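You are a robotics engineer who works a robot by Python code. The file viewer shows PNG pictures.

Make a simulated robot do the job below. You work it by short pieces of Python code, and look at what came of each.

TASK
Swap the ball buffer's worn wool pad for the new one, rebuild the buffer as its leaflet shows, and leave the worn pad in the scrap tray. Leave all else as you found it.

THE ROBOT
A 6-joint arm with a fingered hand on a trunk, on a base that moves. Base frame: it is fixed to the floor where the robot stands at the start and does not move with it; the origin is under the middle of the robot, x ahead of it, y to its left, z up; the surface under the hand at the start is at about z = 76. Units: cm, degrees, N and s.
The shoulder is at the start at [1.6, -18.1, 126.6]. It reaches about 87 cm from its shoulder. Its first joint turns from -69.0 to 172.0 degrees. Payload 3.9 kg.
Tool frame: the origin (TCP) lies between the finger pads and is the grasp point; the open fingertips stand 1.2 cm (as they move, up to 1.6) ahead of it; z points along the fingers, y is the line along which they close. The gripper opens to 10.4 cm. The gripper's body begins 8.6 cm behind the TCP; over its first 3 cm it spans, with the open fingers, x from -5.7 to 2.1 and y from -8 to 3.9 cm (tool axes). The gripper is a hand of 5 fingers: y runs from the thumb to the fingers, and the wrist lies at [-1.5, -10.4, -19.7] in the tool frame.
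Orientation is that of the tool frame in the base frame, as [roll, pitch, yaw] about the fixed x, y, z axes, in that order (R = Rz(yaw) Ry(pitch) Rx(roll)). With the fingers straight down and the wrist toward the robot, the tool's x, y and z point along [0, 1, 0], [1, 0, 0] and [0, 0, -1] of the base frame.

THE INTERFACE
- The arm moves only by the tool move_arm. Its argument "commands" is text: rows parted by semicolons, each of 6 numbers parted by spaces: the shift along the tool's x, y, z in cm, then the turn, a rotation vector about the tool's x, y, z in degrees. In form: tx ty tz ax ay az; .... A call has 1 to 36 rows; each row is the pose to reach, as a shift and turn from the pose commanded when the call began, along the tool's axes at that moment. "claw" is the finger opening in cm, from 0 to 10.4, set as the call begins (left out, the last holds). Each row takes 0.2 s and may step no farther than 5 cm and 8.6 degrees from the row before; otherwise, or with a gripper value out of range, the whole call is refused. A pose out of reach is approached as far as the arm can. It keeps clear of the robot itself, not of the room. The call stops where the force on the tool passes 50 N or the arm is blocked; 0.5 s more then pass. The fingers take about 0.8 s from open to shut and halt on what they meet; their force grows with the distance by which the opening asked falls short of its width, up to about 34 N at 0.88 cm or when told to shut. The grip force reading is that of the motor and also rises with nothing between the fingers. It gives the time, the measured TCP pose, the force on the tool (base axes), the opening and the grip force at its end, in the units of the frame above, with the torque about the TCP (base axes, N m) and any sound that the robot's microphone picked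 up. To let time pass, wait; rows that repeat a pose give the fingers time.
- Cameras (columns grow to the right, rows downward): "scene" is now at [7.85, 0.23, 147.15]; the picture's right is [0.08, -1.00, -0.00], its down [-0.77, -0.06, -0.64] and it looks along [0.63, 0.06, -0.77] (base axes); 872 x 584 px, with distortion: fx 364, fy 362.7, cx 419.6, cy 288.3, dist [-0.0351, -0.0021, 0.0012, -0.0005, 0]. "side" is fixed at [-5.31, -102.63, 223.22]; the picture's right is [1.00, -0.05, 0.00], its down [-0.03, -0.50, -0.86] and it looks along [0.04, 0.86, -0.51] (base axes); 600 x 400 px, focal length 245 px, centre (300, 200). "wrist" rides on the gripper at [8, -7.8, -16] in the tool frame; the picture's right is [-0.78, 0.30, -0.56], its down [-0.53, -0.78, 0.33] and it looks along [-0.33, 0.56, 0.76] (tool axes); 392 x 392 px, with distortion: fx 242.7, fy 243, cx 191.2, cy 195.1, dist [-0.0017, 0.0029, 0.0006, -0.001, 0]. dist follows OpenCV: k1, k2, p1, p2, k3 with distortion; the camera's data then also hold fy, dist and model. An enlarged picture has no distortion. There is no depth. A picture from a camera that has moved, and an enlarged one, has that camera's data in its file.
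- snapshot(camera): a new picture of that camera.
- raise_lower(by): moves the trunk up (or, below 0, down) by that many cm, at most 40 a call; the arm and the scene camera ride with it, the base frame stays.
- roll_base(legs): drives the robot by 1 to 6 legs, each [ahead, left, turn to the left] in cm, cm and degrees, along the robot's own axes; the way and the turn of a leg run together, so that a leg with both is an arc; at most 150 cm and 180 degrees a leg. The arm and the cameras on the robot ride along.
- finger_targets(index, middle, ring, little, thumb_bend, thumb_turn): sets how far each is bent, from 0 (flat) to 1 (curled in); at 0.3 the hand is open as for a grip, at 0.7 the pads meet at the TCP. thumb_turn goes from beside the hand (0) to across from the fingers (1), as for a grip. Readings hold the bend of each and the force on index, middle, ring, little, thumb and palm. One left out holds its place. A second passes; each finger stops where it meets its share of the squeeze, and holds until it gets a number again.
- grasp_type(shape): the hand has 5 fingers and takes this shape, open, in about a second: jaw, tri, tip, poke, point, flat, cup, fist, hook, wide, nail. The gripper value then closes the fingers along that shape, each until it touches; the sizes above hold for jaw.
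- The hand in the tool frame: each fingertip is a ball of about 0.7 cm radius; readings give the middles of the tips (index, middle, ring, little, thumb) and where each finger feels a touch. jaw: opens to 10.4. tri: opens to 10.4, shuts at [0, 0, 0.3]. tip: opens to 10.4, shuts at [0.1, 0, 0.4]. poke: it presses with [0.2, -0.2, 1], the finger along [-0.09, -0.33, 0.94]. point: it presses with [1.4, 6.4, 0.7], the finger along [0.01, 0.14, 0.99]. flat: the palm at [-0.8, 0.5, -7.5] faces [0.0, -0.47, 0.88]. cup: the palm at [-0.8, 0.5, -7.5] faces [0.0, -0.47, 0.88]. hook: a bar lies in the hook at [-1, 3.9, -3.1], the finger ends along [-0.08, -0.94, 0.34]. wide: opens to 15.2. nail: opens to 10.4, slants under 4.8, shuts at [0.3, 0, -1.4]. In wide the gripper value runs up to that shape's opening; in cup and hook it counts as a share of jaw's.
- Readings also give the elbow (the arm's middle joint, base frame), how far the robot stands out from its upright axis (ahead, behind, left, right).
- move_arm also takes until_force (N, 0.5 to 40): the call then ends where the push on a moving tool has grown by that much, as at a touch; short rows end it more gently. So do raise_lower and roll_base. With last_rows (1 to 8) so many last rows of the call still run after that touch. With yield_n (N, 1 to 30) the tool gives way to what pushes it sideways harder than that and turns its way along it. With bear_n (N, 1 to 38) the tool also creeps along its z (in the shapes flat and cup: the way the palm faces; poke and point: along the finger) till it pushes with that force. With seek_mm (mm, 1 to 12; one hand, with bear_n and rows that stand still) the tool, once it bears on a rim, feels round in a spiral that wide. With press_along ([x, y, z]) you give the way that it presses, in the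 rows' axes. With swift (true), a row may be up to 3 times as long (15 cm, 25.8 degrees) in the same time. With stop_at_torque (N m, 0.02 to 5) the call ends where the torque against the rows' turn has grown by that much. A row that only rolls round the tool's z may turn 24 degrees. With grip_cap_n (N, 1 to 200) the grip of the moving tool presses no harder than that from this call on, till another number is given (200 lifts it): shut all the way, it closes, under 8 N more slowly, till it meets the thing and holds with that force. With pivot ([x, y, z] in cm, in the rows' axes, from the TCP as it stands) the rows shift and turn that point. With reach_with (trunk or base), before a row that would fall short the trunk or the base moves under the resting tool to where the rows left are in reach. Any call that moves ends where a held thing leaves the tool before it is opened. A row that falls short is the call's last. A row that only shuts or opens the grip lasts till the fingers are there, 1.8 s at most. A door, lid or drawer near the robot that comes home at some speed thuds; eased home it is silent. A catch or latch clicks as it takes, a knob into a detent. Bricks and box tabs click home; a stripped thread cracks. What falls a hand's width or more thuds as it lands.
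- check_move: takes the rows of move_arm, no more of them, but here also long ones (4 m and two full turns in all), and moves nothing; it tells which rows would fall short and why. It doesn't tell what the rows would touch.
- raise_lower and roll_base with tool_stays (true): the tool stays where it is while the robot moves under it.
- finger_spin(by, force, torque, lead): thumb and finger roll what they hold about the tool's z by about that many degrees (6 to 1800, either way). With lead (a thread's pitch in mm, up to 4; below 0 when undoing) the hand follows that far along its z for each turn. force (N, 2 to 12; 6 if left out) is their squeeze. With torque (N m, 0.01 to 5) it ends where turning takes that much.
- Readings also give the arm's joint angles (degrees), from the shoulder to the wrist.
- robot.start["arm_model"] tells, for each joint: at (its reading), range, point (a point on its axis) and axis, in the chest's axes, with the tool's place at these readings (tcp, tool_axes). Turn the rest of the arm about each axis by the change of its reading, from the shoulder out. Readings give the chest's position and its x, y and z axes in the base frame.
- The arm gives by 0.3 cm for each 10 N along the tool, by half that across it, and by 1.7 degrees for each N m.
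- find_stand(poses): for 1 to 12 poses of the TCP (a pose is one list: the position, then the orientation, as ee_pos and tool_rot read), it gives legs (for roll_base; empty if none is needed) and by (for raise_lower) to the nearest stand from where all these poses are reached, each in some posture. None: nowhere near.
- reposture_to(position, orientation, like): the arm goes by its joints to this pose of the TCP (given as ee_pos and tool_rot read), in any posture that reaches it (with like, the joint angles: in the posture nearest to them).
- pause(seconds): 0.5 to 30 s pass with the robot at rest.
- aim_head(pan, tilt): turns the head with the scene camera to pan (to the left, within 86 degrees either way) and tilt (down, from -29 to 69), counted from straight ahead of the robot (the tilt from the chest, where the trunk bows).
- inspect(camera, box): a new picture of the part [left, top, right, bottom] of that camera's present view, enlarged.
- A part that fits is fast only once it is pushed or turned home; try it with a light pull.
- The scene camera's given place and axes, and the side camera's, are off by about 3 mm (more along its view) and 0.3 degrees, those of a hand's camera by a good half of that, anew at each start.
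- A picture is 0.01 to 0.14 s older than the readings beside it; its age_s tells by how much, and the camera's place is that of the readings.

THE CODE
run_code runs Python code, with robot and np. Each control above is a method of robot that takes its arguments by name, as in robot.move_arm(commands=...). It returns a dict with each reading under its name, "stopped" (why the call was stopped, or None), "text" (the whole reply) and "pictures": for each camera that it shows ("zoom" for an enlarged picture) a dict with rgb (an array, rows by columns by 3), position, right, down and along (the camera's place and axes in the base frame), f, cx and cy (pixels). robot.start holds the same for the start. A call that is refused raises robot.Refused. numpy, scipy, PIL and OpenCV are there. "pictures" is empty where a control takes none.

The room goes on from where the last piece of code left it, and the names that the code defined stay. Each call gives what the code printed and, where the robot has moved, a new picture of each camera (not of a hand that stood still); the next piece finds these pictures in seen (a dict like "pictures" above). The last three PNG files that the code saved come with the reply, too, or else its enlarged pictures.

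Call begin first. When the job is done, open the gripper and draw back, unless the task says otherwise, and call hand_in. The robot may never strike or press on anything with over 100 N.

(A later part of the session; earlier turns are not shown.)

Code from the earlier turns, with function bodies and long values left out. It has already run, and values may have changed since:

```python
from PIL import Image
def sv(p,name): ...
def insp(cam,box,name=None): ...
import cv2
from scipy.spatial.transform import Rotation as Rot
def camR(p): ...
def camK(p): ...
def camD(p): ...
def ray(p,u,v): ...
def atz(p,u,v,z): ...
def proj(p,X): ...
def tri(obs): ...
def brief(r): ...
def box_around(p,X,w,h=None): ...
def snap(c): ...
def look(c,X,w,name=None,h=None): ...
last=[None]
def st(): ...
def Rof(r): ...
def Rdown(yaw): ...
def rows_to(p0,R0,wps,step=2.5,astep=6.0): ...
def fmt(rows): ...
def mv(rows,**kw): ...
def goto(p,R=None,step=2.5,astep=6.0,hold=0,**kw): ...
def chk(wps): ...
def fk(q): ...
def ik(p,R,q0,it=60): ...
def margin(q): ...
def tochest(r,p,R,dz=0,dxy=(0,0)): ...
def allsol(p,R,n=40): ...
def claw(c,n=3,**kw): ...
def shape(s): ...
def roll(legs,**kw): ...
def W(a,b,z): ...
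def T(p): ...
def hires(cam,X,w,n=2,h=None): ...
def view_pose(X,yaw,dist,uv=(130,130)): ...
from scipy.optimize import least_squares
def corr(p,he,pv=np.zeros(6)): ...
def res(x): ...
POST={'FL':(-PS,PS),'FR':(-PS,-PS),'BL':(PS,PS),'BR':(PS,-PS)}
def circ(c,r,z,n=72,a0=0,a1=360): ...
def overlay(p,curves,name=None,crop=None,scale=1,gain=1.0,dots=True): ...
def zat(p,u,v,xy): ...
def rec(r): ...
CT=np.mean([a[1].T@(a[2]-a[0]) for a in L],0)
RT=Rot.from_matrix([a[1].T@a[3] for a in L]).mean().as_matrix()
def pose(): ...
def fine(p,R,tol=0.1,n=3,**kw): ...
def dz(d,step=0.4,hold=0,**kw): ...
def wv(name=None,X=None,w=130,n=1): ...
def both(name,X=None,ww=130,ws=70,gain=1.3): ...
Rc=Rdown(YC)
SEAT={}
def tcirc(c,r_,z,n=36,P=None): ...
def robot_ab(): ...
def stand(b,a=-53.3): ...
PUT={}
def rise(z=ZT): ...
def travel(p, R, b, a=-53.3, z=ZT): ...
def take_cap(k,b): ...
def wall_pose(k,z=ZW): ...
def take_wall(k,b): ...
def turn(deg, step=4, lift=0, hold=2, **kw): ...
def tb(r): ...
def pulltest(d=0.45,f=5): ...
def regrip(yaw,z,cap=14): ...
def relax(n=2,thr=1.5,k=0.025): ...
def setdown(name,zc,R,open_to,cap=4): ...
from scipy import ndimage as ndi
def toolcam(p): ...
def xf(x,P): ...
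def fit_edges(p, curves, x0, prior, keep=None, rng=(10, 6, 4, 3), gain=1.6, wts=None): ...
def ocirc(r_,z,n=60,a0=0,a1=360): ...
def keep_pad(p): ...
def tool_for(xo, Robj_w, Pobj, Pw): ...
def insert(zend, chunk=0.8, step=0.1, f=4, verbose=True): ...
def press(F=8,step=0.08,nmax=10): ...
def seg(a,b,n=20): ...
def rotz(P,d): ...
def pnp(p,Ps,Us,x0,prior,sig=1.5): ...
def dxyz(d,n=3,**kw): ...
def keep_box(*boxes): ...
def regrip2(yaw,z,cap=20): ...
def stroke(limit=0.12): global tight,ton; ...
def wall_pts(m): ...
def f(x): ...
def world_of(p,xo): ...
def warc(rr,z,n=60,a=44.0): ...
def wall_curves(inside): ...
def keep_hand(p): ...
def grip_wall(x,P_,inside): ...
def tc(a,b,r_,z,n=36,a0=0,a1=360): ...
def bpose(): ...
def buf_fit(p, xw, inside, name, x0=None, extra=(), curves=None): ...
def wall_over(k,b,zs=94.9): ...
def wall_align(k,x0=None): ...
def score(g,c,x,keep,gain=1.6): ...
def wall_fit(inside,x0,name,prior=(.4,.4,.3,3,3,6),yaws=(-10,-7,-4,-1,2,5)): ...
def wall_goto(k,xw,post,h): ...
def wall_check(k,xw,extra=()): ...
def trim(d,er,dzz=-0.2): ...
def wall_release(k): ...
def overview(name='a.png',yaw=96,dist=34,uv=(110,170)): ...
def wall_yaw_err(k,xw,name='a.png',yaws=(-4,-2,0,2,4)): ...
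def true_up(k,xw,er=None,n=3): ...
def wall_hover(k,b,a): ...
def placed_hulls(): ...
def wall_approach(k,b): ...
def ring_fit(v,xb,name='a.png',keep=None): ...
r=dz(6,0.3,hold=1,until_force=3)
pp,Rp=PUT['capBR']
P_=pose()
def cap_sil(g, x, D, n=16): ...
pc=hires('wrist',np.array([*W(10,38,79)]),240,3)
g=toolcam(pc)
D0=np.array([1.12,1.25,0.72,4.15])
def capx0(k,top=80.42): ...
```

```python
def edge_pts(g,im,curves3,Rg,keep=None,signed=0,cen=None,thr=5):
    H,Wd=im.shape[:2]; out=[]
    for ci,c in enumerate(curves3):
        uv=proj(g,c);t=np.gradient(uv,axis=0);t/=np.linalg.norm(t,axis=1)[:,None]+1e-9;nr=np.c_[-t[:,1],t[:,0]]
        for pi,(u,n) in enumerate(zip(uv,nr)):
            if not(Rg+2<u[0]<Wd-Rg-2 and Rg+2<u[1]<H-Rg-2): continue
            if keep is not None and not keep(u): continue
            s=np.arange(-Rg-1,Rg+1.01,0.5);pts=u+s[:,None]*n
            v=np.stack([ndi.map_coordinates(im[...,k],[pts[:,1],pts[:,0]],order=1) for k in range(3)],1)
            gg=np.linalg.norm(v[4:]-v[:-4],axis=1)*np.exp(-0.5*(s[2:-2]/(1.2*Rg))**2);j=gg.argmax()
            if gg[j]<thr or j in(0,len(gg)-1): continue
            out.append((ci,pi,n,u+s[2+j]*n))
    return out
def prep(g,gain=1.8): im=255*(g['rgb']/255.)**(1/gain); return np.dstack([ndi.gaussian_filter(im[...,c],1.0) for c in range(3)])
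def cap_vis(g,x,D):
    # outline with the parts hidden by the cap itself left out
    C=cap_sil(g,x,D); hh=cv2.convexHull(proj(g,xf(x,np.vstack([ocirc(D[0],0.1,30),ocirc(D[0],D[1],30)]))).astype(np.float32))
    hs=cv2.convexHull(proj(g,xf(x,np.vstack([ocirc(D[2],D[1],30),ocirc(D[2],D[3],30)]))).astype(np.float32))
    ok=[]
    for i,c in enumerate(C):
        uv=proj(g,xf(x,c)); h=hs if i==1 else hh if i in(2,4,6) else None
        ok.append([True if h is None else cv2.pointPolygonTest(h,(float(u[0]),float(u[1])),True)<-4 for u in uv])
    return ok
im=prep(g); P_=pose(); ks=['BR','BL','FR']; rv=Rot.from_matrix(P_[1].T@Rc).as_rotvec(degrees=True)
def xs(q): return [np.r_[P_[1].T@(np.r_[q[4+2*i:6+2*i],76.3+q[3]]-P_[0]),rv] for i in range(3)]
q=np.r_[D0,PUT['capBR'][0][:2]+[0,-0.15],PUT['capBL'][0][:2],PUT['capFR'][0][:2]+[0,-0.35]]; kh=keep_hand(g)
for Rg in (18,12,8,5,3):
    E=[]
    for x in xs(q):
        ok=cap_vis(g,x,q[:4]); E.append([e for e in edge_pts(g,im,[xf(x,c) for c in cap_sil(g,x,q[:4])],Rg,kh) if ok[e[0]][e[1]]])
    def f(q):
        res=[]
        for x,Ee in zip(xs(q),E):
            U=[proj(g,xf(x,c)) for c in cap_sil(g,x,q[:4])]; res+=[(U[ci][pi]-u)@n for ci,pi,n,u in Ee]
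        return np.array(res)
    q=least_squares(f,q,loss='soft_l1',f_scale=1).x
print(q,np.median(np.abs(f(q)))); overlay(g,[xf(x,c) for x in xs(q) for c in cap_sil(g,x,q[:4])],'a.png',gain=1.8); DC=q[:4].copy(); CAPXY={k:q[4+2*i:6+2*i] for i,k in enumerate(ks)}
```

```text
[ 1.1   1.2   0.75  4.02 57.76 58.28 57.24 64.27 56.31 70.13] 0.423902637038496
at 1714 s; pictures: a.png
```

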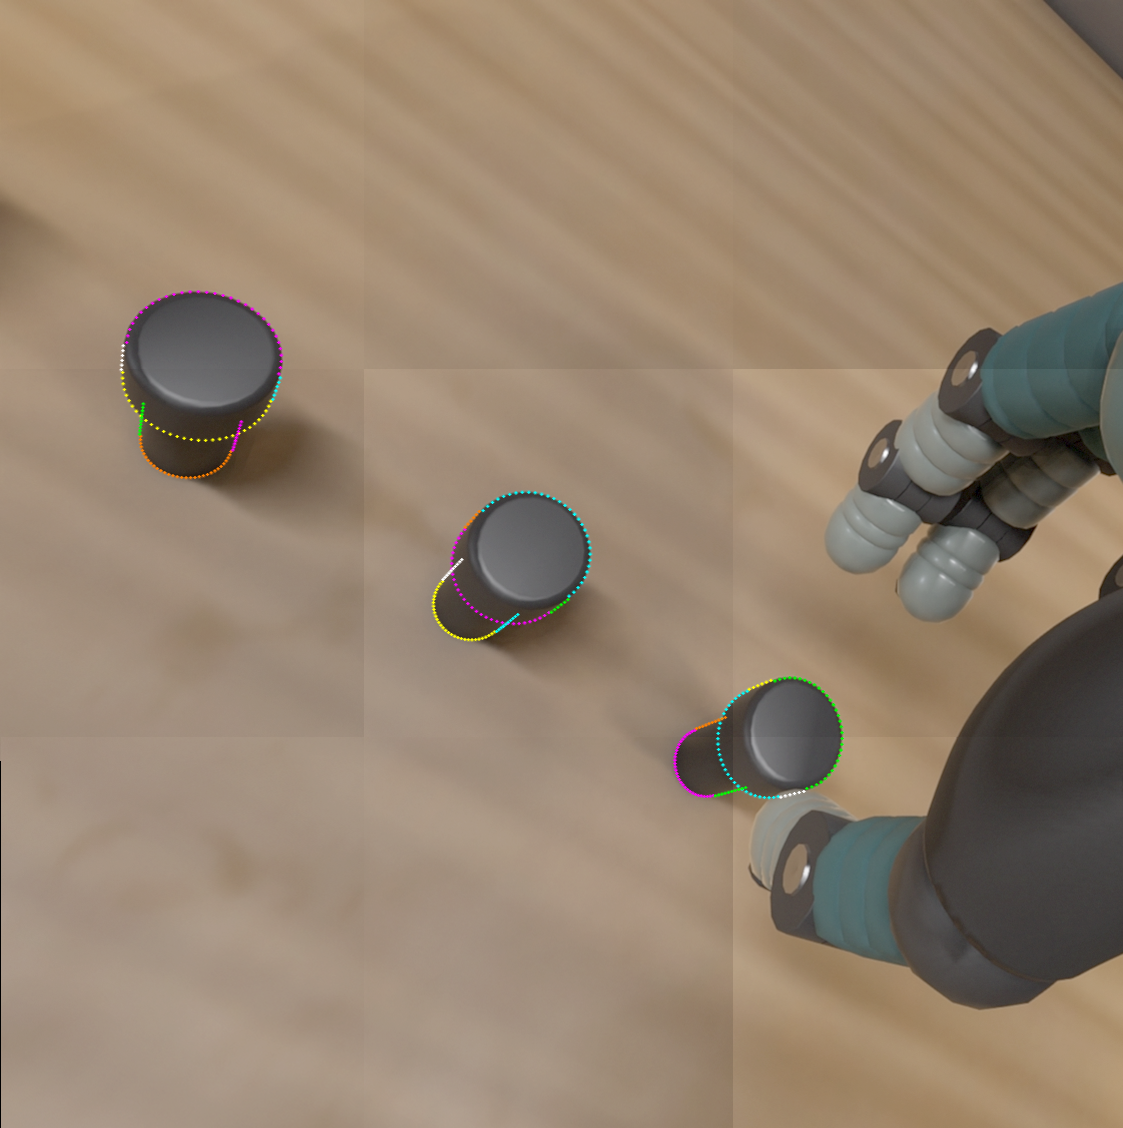

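```python
def cap_fit(x0,prior,name='a.png',rng=(14,9,6,4,3),keep=None,pic=None,w=120):
    P_=pose(); pc=pic or hires('wrist',P_[0]+P_[1]@xf(x0,[0,0,1.5])[0],w,2); g=toolcam(pc); im=prep(g); x=np.array(x0,float); x00=x.copy(); kh=keep(g) if keep else None
    for Rg in rng:
        ok=cap_vis(g,x,DC); E=[e for e in edge_pts(g,im,[xf(x,c) for c in cap_sil(g,x,DC)],Rg,kh) if ok[e[0]][e[1]]]
        def f(x):
            U=[proj(g,xf(x,c)) for c in cap_sil(g,x,DC)]; return np.r_[[(U[ci][pi]-u)@n/2 for ci,pi,n,u in E],(x-x00)/np.array(prior)]
        s_=least_squares(f,x,loss='soft_l1',f_scale=0.7); x=s_.x
    sd=np.sqrt(np.diag(np.linalg.inv(s_.jac.T@s_.jac))); print('cap',x,'sd',sd,'n',len(E),'med',np.median(np.abs(f(x)[:-6]*2)).round(2))
    overlay(g,[xf(x,c) for c in cap_sil(g,x,DC)],name,gain=1.8,scale=1.4); return x,pc
def cap_grip(xy):
    p=np.r_[xy,80.07]-Rc@[0,0.05,0]; fine(p+[0,0,2.9],Rc,n=2); r=dz(-2.9,0.25,hold=1,until_force=2.5); assert not r['stopped']; fine(p,Rc,n=2,until_force=3); print('at',pose()[0],p)
    r=claw(0,7,grip_cap_n=8); print('grip',r['finger_gap'],r['finger forces'],r['mean force'],r['fingertips']); r=claw(0,3,grip_cap_n=18); print('grip',r['finger_gap'],r['finger forces'],r['mean force'],r['fingertips'],r['touch'])
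    r=dz(4,0.4,hold=2,until_force=6); tb(r); assert not r['stopped']; st()
cap_grip(CAPXY['BR']); xc,pc=cap_fit(np.array([0,0.05,-0.25,0,0,0]),(.3,.3,.1,4,4,.01),keep=keep_hand); Image.fromarray(np.uint8(255*(pc['rgb']/255.)**(1/1.8))).save('b.png')
```

```text
at [57.61 58.33 80.04] [57.71 58.27 80.07]
grip 1.43 [2.9, 4.3, 0.0, 0.0, 6.4, 0.0] [0.01, 0.08, 0.07] [[0.83, 1.36, 0.37], [-0.94, 1.4, 0.44], [-2.52, -0.55, -6.53], [-3.68, -0.55, -7.03], [0.14, -1.57, 0.28]]
grip 1.28 [6.0, 7.7, 0.1, 0.0, 12.9, 0.0] [-0.37, -0.05, 0.09] [[0.89, 1.15, 0.45], [-0.94, 1.4, 0.44], [-2.5, -0.47, -6.54], [-3.68, -0.55, -7.03], [0.17, -1.48, 0.36]] [[0.56, 0.78, 0.37], [-0.69, 0.94, 0.4], None, None, [-0.11, -1.02, 0.28]]
[57.6, 58.13, 83.96] [-179.8, -0.2, 100.1] F [-0.06, 0.17, -0.16] T [0.01, 0.02, 0.01] gap 1.33 [5.5, 7.2, 0.0, 0.0, 11.3, 0.1] []
cap [-0.07  0.24 -0.2   0.51  1.05 -0.  ] sd [0.05 0.05 0.08 0.37 0.34 0.01] n 80 med 0.47
at 1727 s; pictures: scene, wrist, side, a.png, b.png
```

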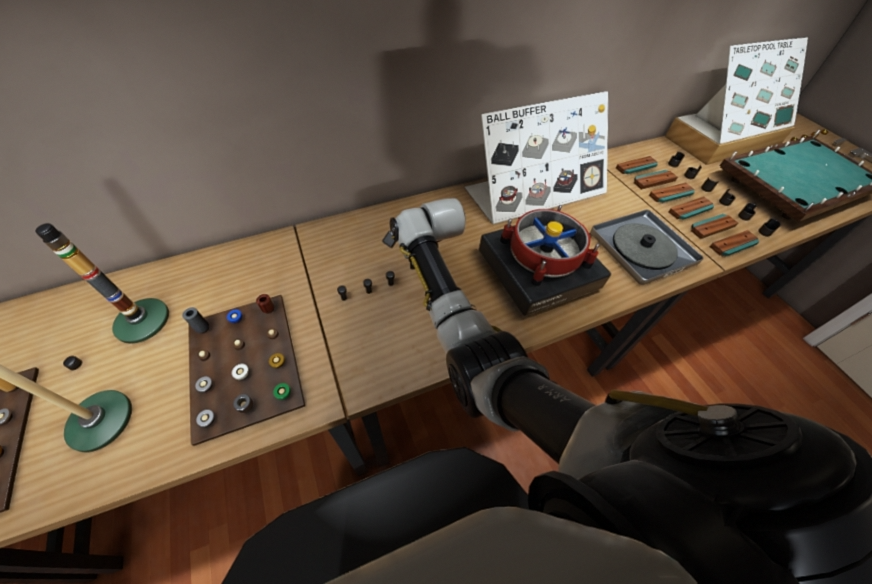

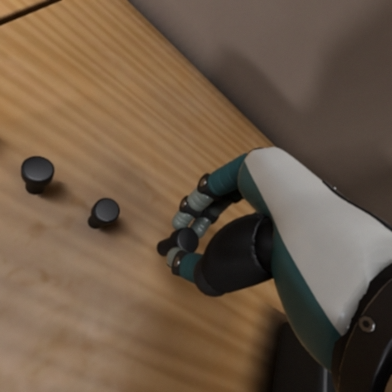

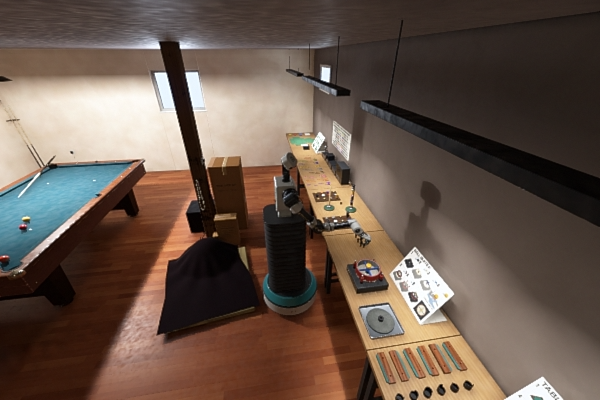

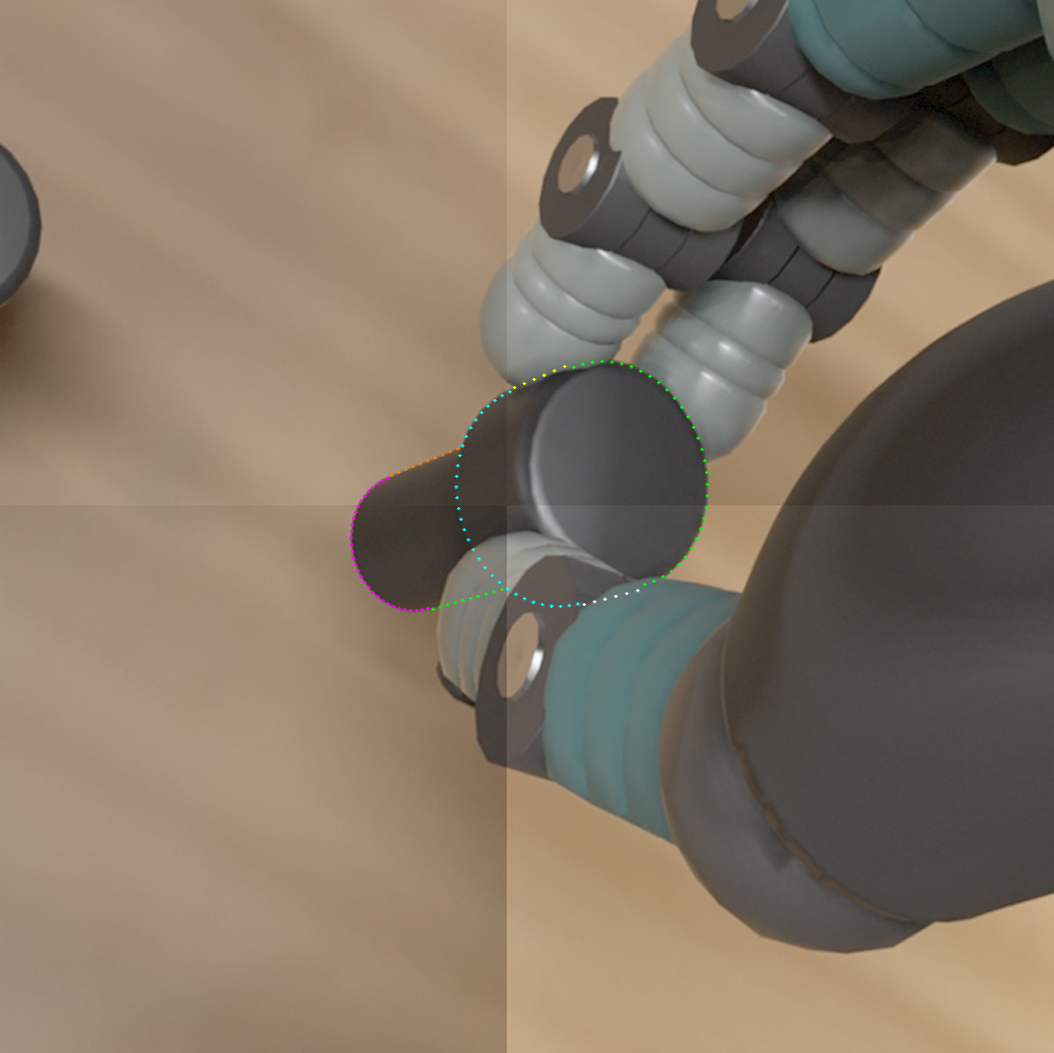

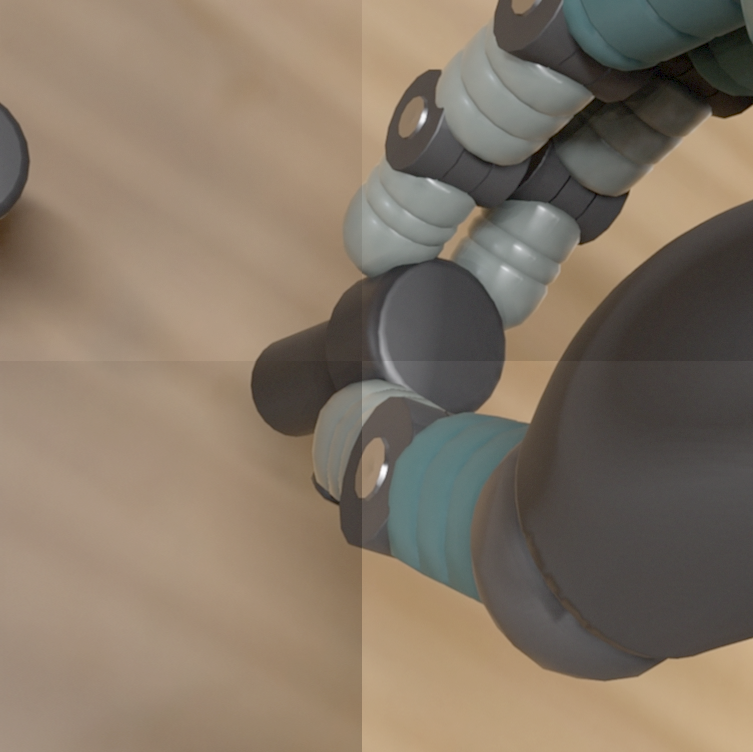

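```python
def post_fit(k,xc,name='b.png',w=150,x0=None,pic=None):
    P_=pose(); pw=W(*POST[k],90.65) if x0 is None else x0
    pc=pic or hires('wrist',(pw+P_[0]+P_[1]@xf(xc,[0,0,2])[0])/2,w,2); g=toolcam(pc); Rc_=P_[1]@RT; gw=dict(g); gw.update(position=P_[0]+P_[1]@CT,right=Rc_[:,0],down=Rc_[:,1],along=Rc_[:,2])
    return gw,pw,P_
def cap_over(k,b,xc,h=2.0,R=None):
    R=Rc if R is None else R
    p,Rt=tool_for(xc,R,[0,0,DC[3]],W(*POST[k],90.65+h)); travel(p,Rt,b,z=99); goto(p,Rt,step=0.5,hold=2); st()
cap_over('BR',30,xc)
gw,pw,P_=post_fit('BR',xc)
overlay(gw,[circ(pw[:2],0.27,90.65,16),circ(pw[:2],0.4,90.5,24),circ(pw[:2],1.05,88.05,40)]+[(P_[1]@xf(xc,c).T).T+P_[0] for c in cap_sil(toolcam(gw),xc,DC)],'a.png',gain=1.8,scale=1.5); look('scene',W(*POST['BR'],92),60,'b.png')
```

```text
at 1736 s; pictures: scene, wrist, side, a.png, b.png
```

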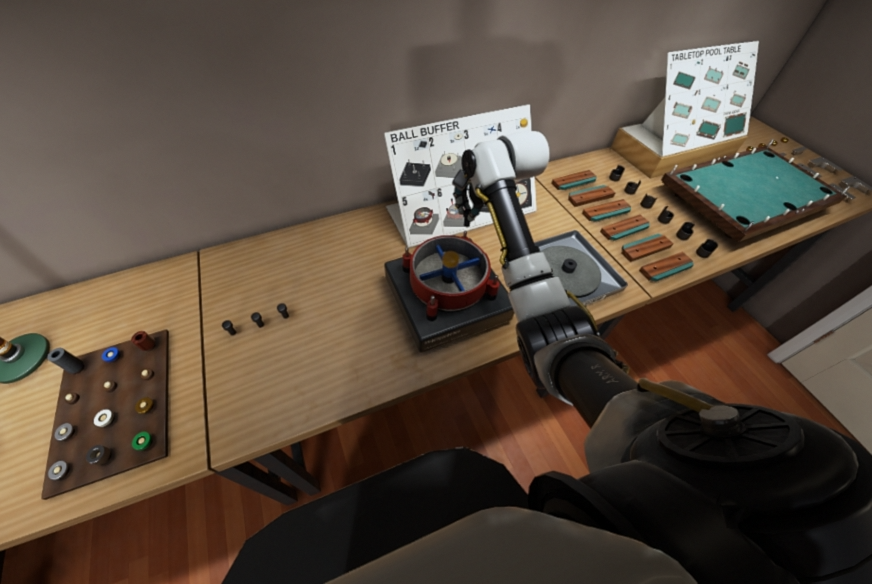

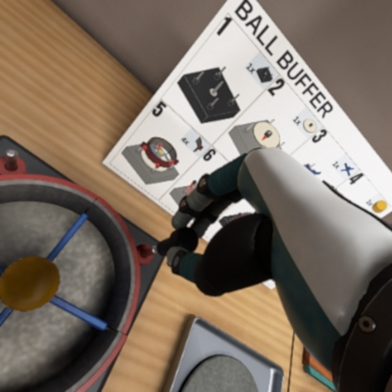

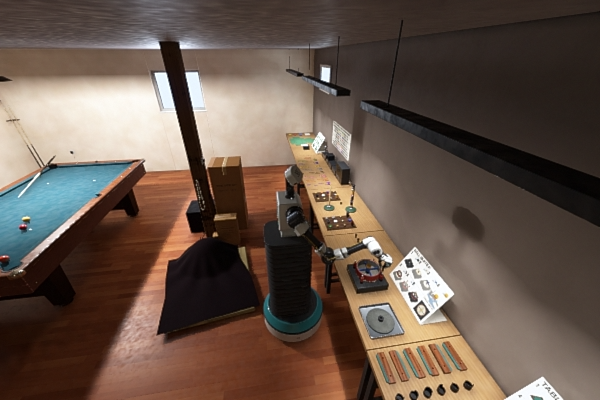

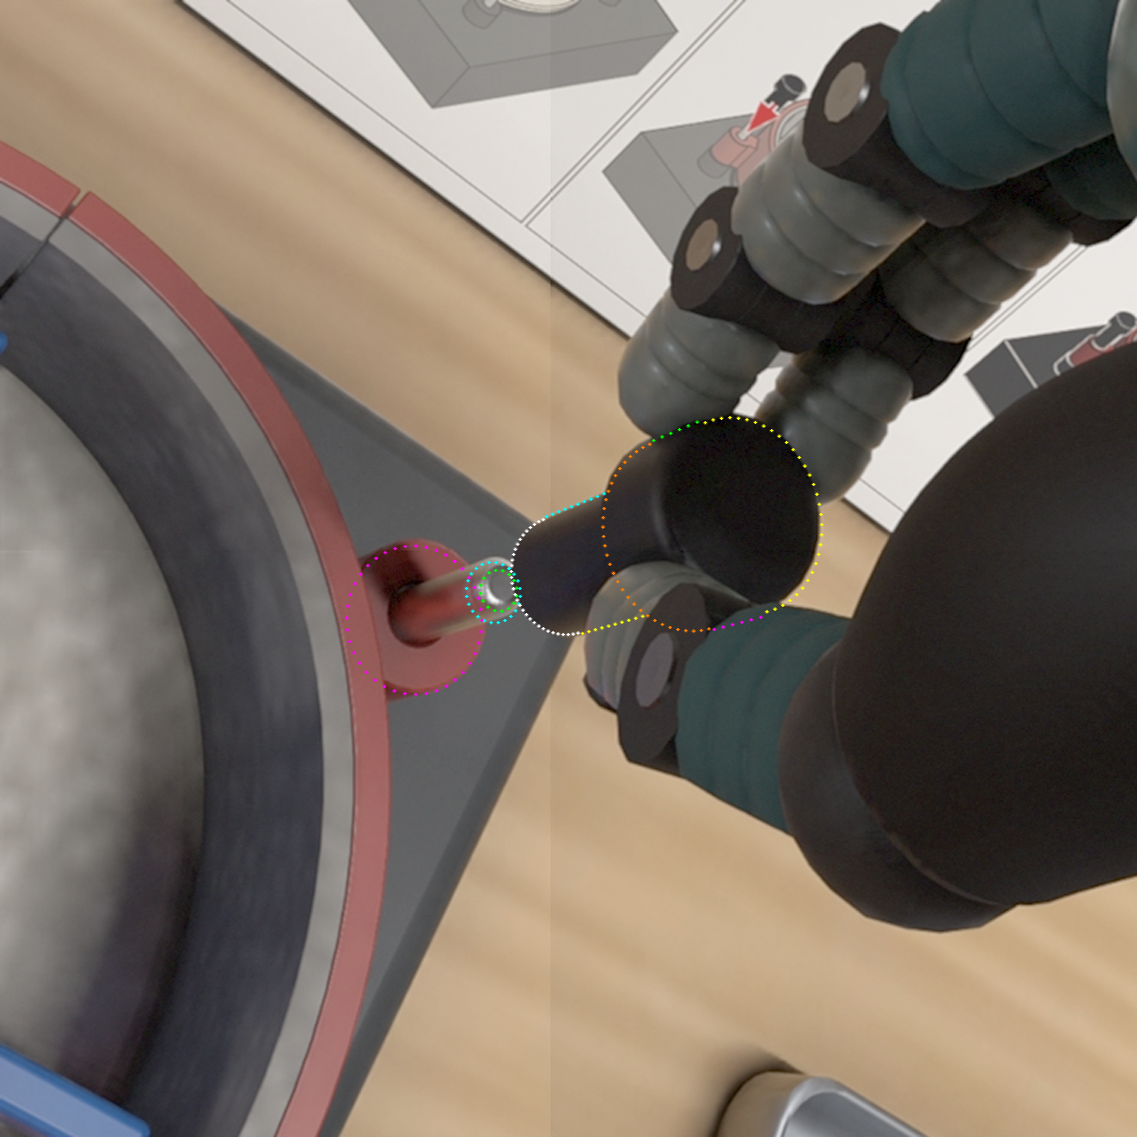

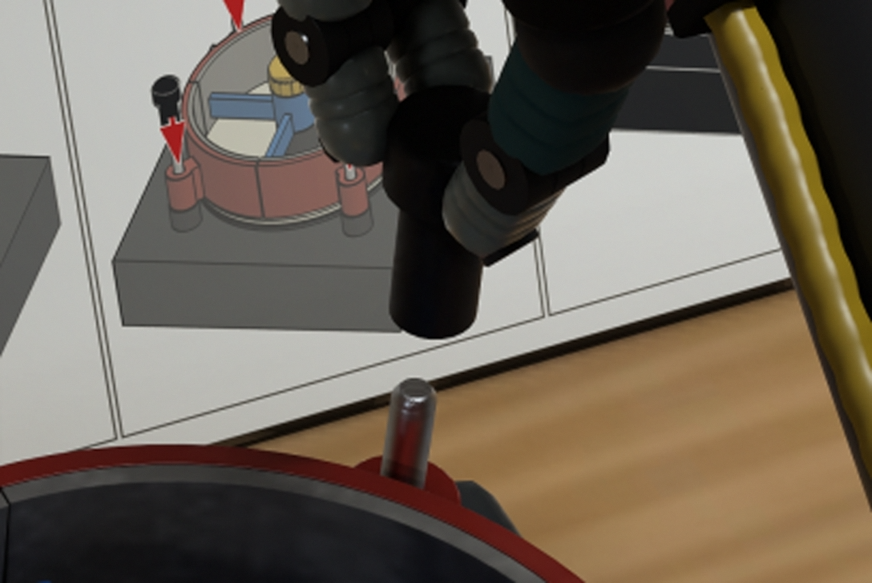

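```python
def post_sil(g,pw,ztop_vis=True,zlo=88.5):
    c=np.array(g['position'])-pw; phi=np.arctan2(c[1],c[0]); C=[]
    for s in(1,-1): C.append(np.array([[pw[0]+0.4*np.cos(phi+s*1.55),pw[1]+0.4*np.sin(phi+s*1.55),z] for z in np.linspace(zlo,pw[2]-0.2,14)]))
    t=np.linspace(phi+1.6,phi+2*np.pi-1.6,12); C.append(np.c_[pw[0]+0.385*np.cos(t),pw[1]+0.385*np.sin(t),np.full(12,pw[2]-0.1)])
    return C
def wcam(pc):
    P_=pose(); Rc_=P_[1]@RT; gw=dict(pc); gw.update(position=P_[0]+P_[1]@CT,right=Rc_[:,0],down=Rc_[:,1],along=Rc_[:,2]); return gw
def toW(x,P_): return np.r_[P_[0]+P_[1]@x[:3],Rot.from_matrix(P_[1]@Rot.from_rotvec(x[3:],degrees=True).as_matrix()).as_rotvec(degrees=True)]
SH=[np.zeros(2)]
def joint(k,xc,pw=None,sh0=None,use_scene=True,rng=(12,8,5,3),zlo=88.9,name='a.png',pwsd=0.25):
    P_=pose(); pw=W(*POST[k],90.65) if pw is None else np.array(pw); mid=(pw+P_[0]+P_[1]@xf(xc,[0,0,1.5])[0])/2
    G=[wcam(hires('wrist',mid,130,2))]
    if use_scene: G.append(hires('scene',mid,66,1,66))
    IM=[prep(g,2.0) for g in G]; kh=keep_hand(G[0]); tips=[P_[0]+P_[1]@np.array(t) for t in last[0]['fingertips']]
    def cams(q):
        o=[G[0]]
        if use_scene: s=dict(G[1]); s['position']=np.array(s['position'])+q[7]*np.array(s['right'])+q[8]*np.array(s['down']); o.append(s)
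        return o
    def curves(q,g):
        xw_=toW(np.r_[q[:5],0],P_); return [xf(xw_,c) for c in cap_sil(g,xw_,DC)]+post_sil(g,np.r_[q[5:7],pw[2]],zlo=zlo),xw_
    q=np.r_[xc[:5],pw[:2],SH[0] if sh0 is None else sh0]; q0=q.copy(); pr=np.array([.2,.2,.08,3,3,pwsd,pwsd,1,1])
    def keepf(i,g,xw_):
        th=[cv2.convexHull(proj(g,np.array([tips[4]+P_[1]@[dx,dy-0.25*abs(dz_),dz_] for dx in(-.9,.9) for dy in(-.9,.9) for dz_ in (0.8,-3)])).astype(np.float32))]
        return lambda u: (i>0 or kh(u)) and cv2.pointPolygonTest(th[0],(float(u[0]),float(u[1])),False)<0
    for it,Rg in enumerate(rng):
        E=[]
        for i,g in enumerate(cams(q)):
            C,xw_=curves(q,g); ok=cap_vis(g,xw_,DC); hc=cv2.convexHull(proj(g,np.vstack(C[:7])).astype(np.float32))
            ok+=[[cv2.pointPolygonTest(hc,(float(u[0]),float(u[1])),True)<-4 for u in proj(g,c)] for c in C[7:]]
            E.append([e for e in edge_pts(g,IM[i],C,Rg,keepf(i,g,xw_),thr=4) if ok[e[0]][e[1]]])
        def f(q):
            res=[]
            for g,Ee in zip(cams(q),E):
                U=[proj(g,c) for c in curves(q,g)[0]]; res+=[(U[ci][pi]-u)@n/2 for ci,pi,n,u in Ee]
            return np.r_[res,(q-q0)/pr]
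        s_=least_squares(f,q,loss='soft_l1',f_scale=0.7); q=s_.x
    sd=np.sqrt(np.diag(np.linalg.inv(s_.jac.T@s_.jac)))
    ims=[overlay(g,curves(q,g)[0],None,gain=2.0) for g in cams(q)]; Hh=800
    Image.fromarray(np.hstack([cv2.resize(i,(int(i.shape[1]*Hh/i.shape[0]),Hh),interpolation=cv2.INTER_CUBIC) for i in ims])).save(name)
    xc=np.r_[q[:5],0]; xw_=toW(xc,P_); bot=xf(xw_,[0,0,DC[3]])[0]; ax=(bot-xw_[:3])/DC[3]; pw=np.r_[q[5:7],pw[2]]
    er=np.degrees(np.cross(ax,[0,0,-1.]))
    print('q',q,'sd',sd,'n',[len(e) for e in E],'med',np.median(np.abs(f(q)[:-9]*2)).round(2)); print('post',pw,'cap bottom',bot,'d',pw-bot,'turn needed',er)
    if use_scene: SH[0]=q[7:9].copy()
    return xc,pw,pw-bot,er
s=hires('scene',W(*POST['BR'],92.5),66,1,66); print(s['rgb'].shape,s['f'])
xw_=toW(xc,pose()); overlay(s,[xf(xw_,c) for c in cap_sil(s,xw_,DC)]+post_sil(s,W(*POST['BR'],90.65)),'a.png',gain=2,scale=1.4)
```

```text
(582, 871, 3) 2959.3
at 1736 s; pictures: a.png
```

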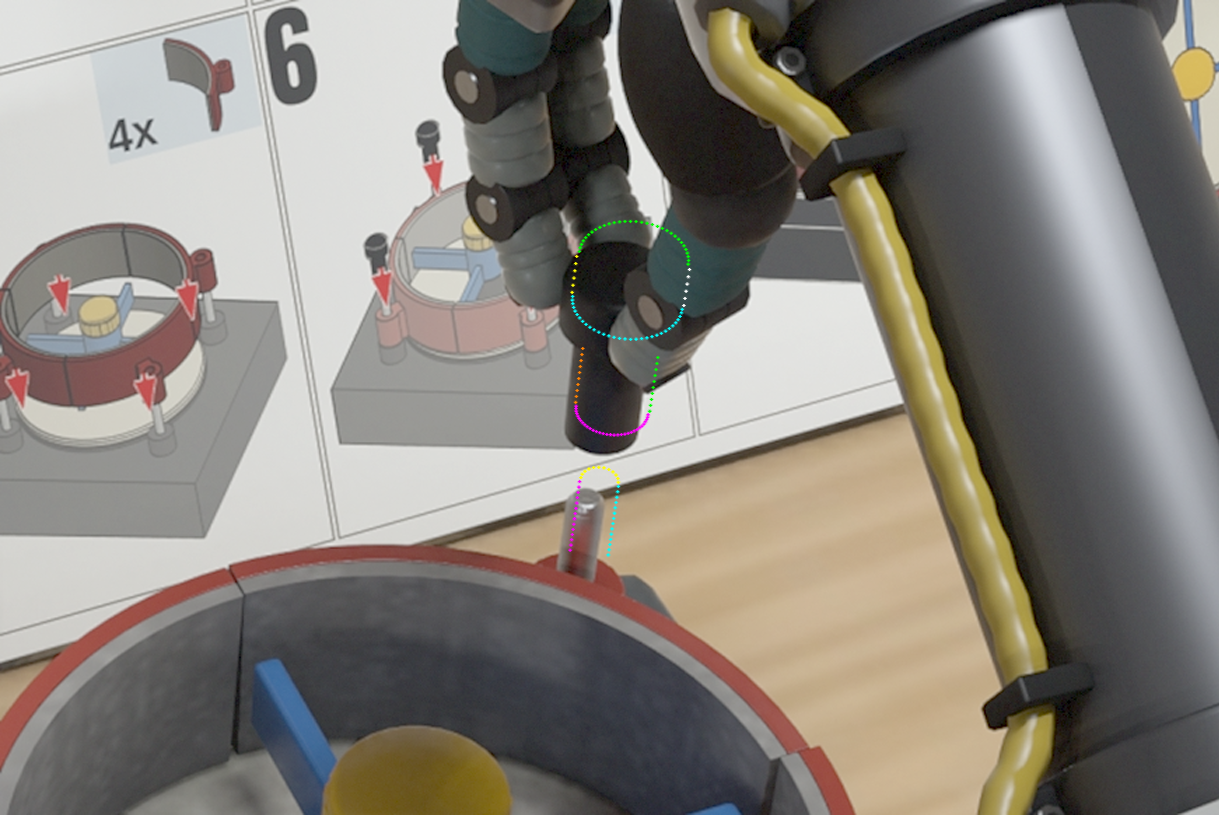

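```python
SH[0]=np.array([0.24,-0.40]); xc2,pw,d,er=joint('BR',xc,rng=(8,6,4,3))
```

```text
q [-0.01  0.24 -0.24  0.87  0.22 59.21 19.2   0.23 -0.4 ] sd [0.03 0.04 0.06 0.32 0.26 0.03 0.02 0.01 0.02] n [110, 112] med 0.47
post [59.21 19.2  90.65] cap bottom [59.01 19.17 92.66] d [ 0.2   0.03 -2.01] turn needed [ 0.89 -0.29  0.  ]
at 1736 s; pictures: a.png
```

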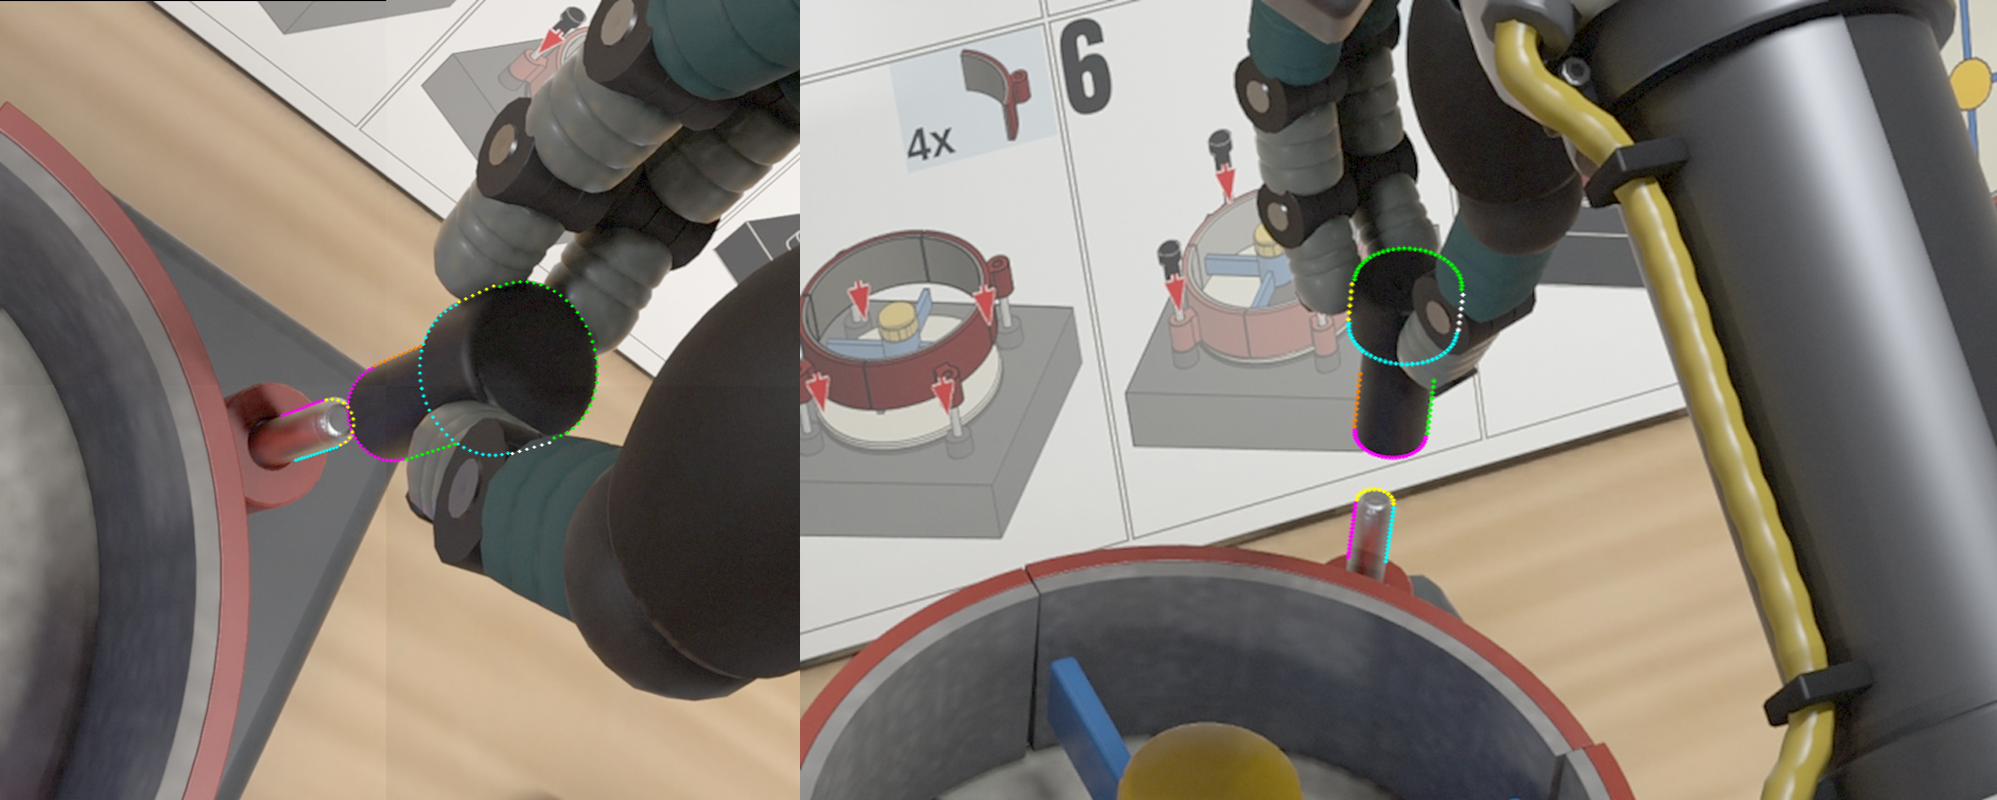

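```python
def cap_goto(xc,pw,h):
    p,Rt=tool_for(xc,Rc,[0,0,DC[3]],pw+[0,0,h]); goto(p+[0,0,0.6],Rt,step=0.3,astep=1.5,hold=1); dz(-0.6,0.1,hold=2); st()
xc=xc2; cap_goto(xc,pw,0.45); xc,pw,d,er=joint('BR',xc,pw,rng=(8,6,4,3),zlo=88.7)
```

```text
q [-0.04  0.23 -0.2   0.29  0.66 59.17 19.17  0.27 -0.35] sd [0.04 0.05 0.08 0.37 0.3  0.08 0.05 0.01 0.03] n [95, 100] med 0.46
post [59.17 19.17 90.65] cap bottom [59.12 19.15 91.19] d [ 0.05  0.02 -0.54] turn needed [-0.31  0.36  0.  ]
at 1739 s; pictures: scene, wrist, side, a.png
```

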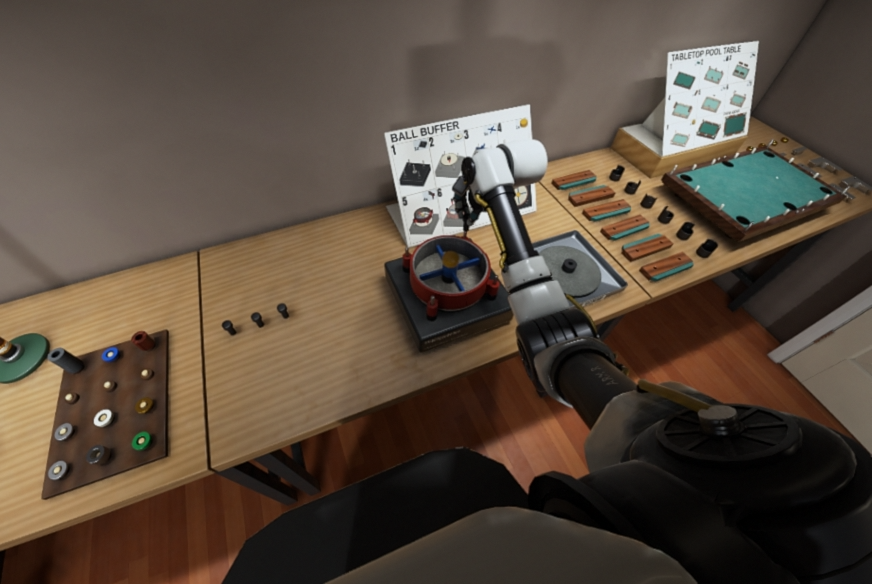

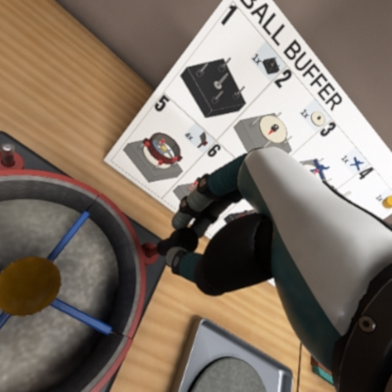

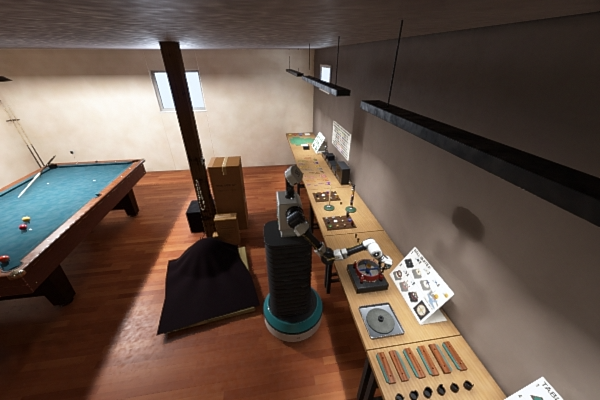

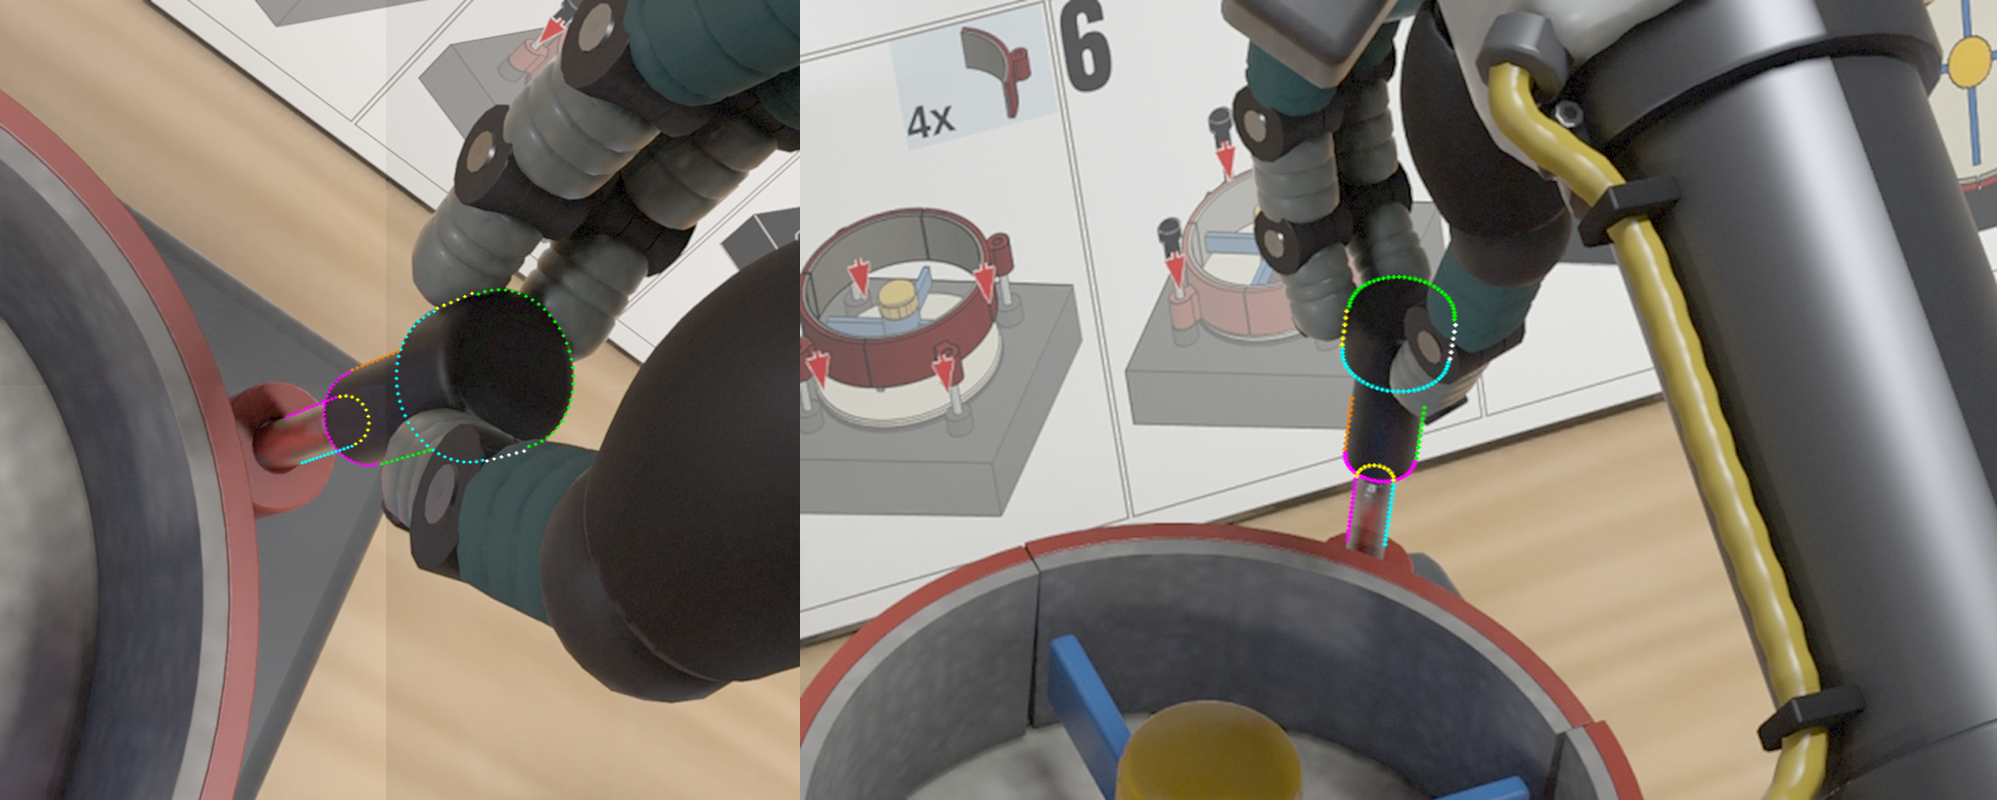

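```python
trim(d*0.8,np.zeros(3),dzz=-0.15); r=insert(91.9,chunk=0.7,f=3); tb(st()); both('a.png',W(*POST['BR'],90.5),130,50)
```

```text
[58.98, 19.19, 94.22] [179.3, 0.4, 99.8] F [0.01, -0.3, -0.02] T [0.01, -0.02, 0.0] gap 1.22 [5.4, 8.6, 0.0, 0.0, 11.2, 0.0] []
[59.1, 19.12, 93.49] [179.3, 0.4, 99.8] F [0.16, -0.03, 0.14] T [-0.01, 0.01, 0.0] gap 1.22 [5.4, 8.3, 0.0, 0.0, 11.6, 0.0] []
[59.09, 19.12, 92.72] [179.3, 0.4, 99.8] F [-0.09, -0.39, 0.08] T [-0.01, -0.03, 0.02] gap 1.25 [5.8, 8.2, 0.0, 0.0, 11.2, 0.0] []
[59.14, 19.23, 92.12] [179.3, 0.4, 99.8] F [0.3, -0.15, -0.15] T [0.0, 0.01, 0.02] gap 1.25 [5.8, 8.4, 0.0, 0.1, 11.7, 0.0] []
[58.98, 19.13, 91.8] [179.3, 0.4, 99.8] F [0.43, -0.15, -0.26] T [-0.01, -0.01, 0.01] gap 1.25 [5.7, 7.6, 0.0, 0.0, 10.9, 0.0] []
[58.97, 19.12, 91.8] [179.3, 0.4, 99.8] F [1.45, -0.39, 0.12] T [-0.03, -0.01, -0.01] gap 1.27 [4.9, 7.6, 0.0, 0.1, 10.4, 0.0] []
at 1750 s; pictures: scene, wrist, side, a.png
```

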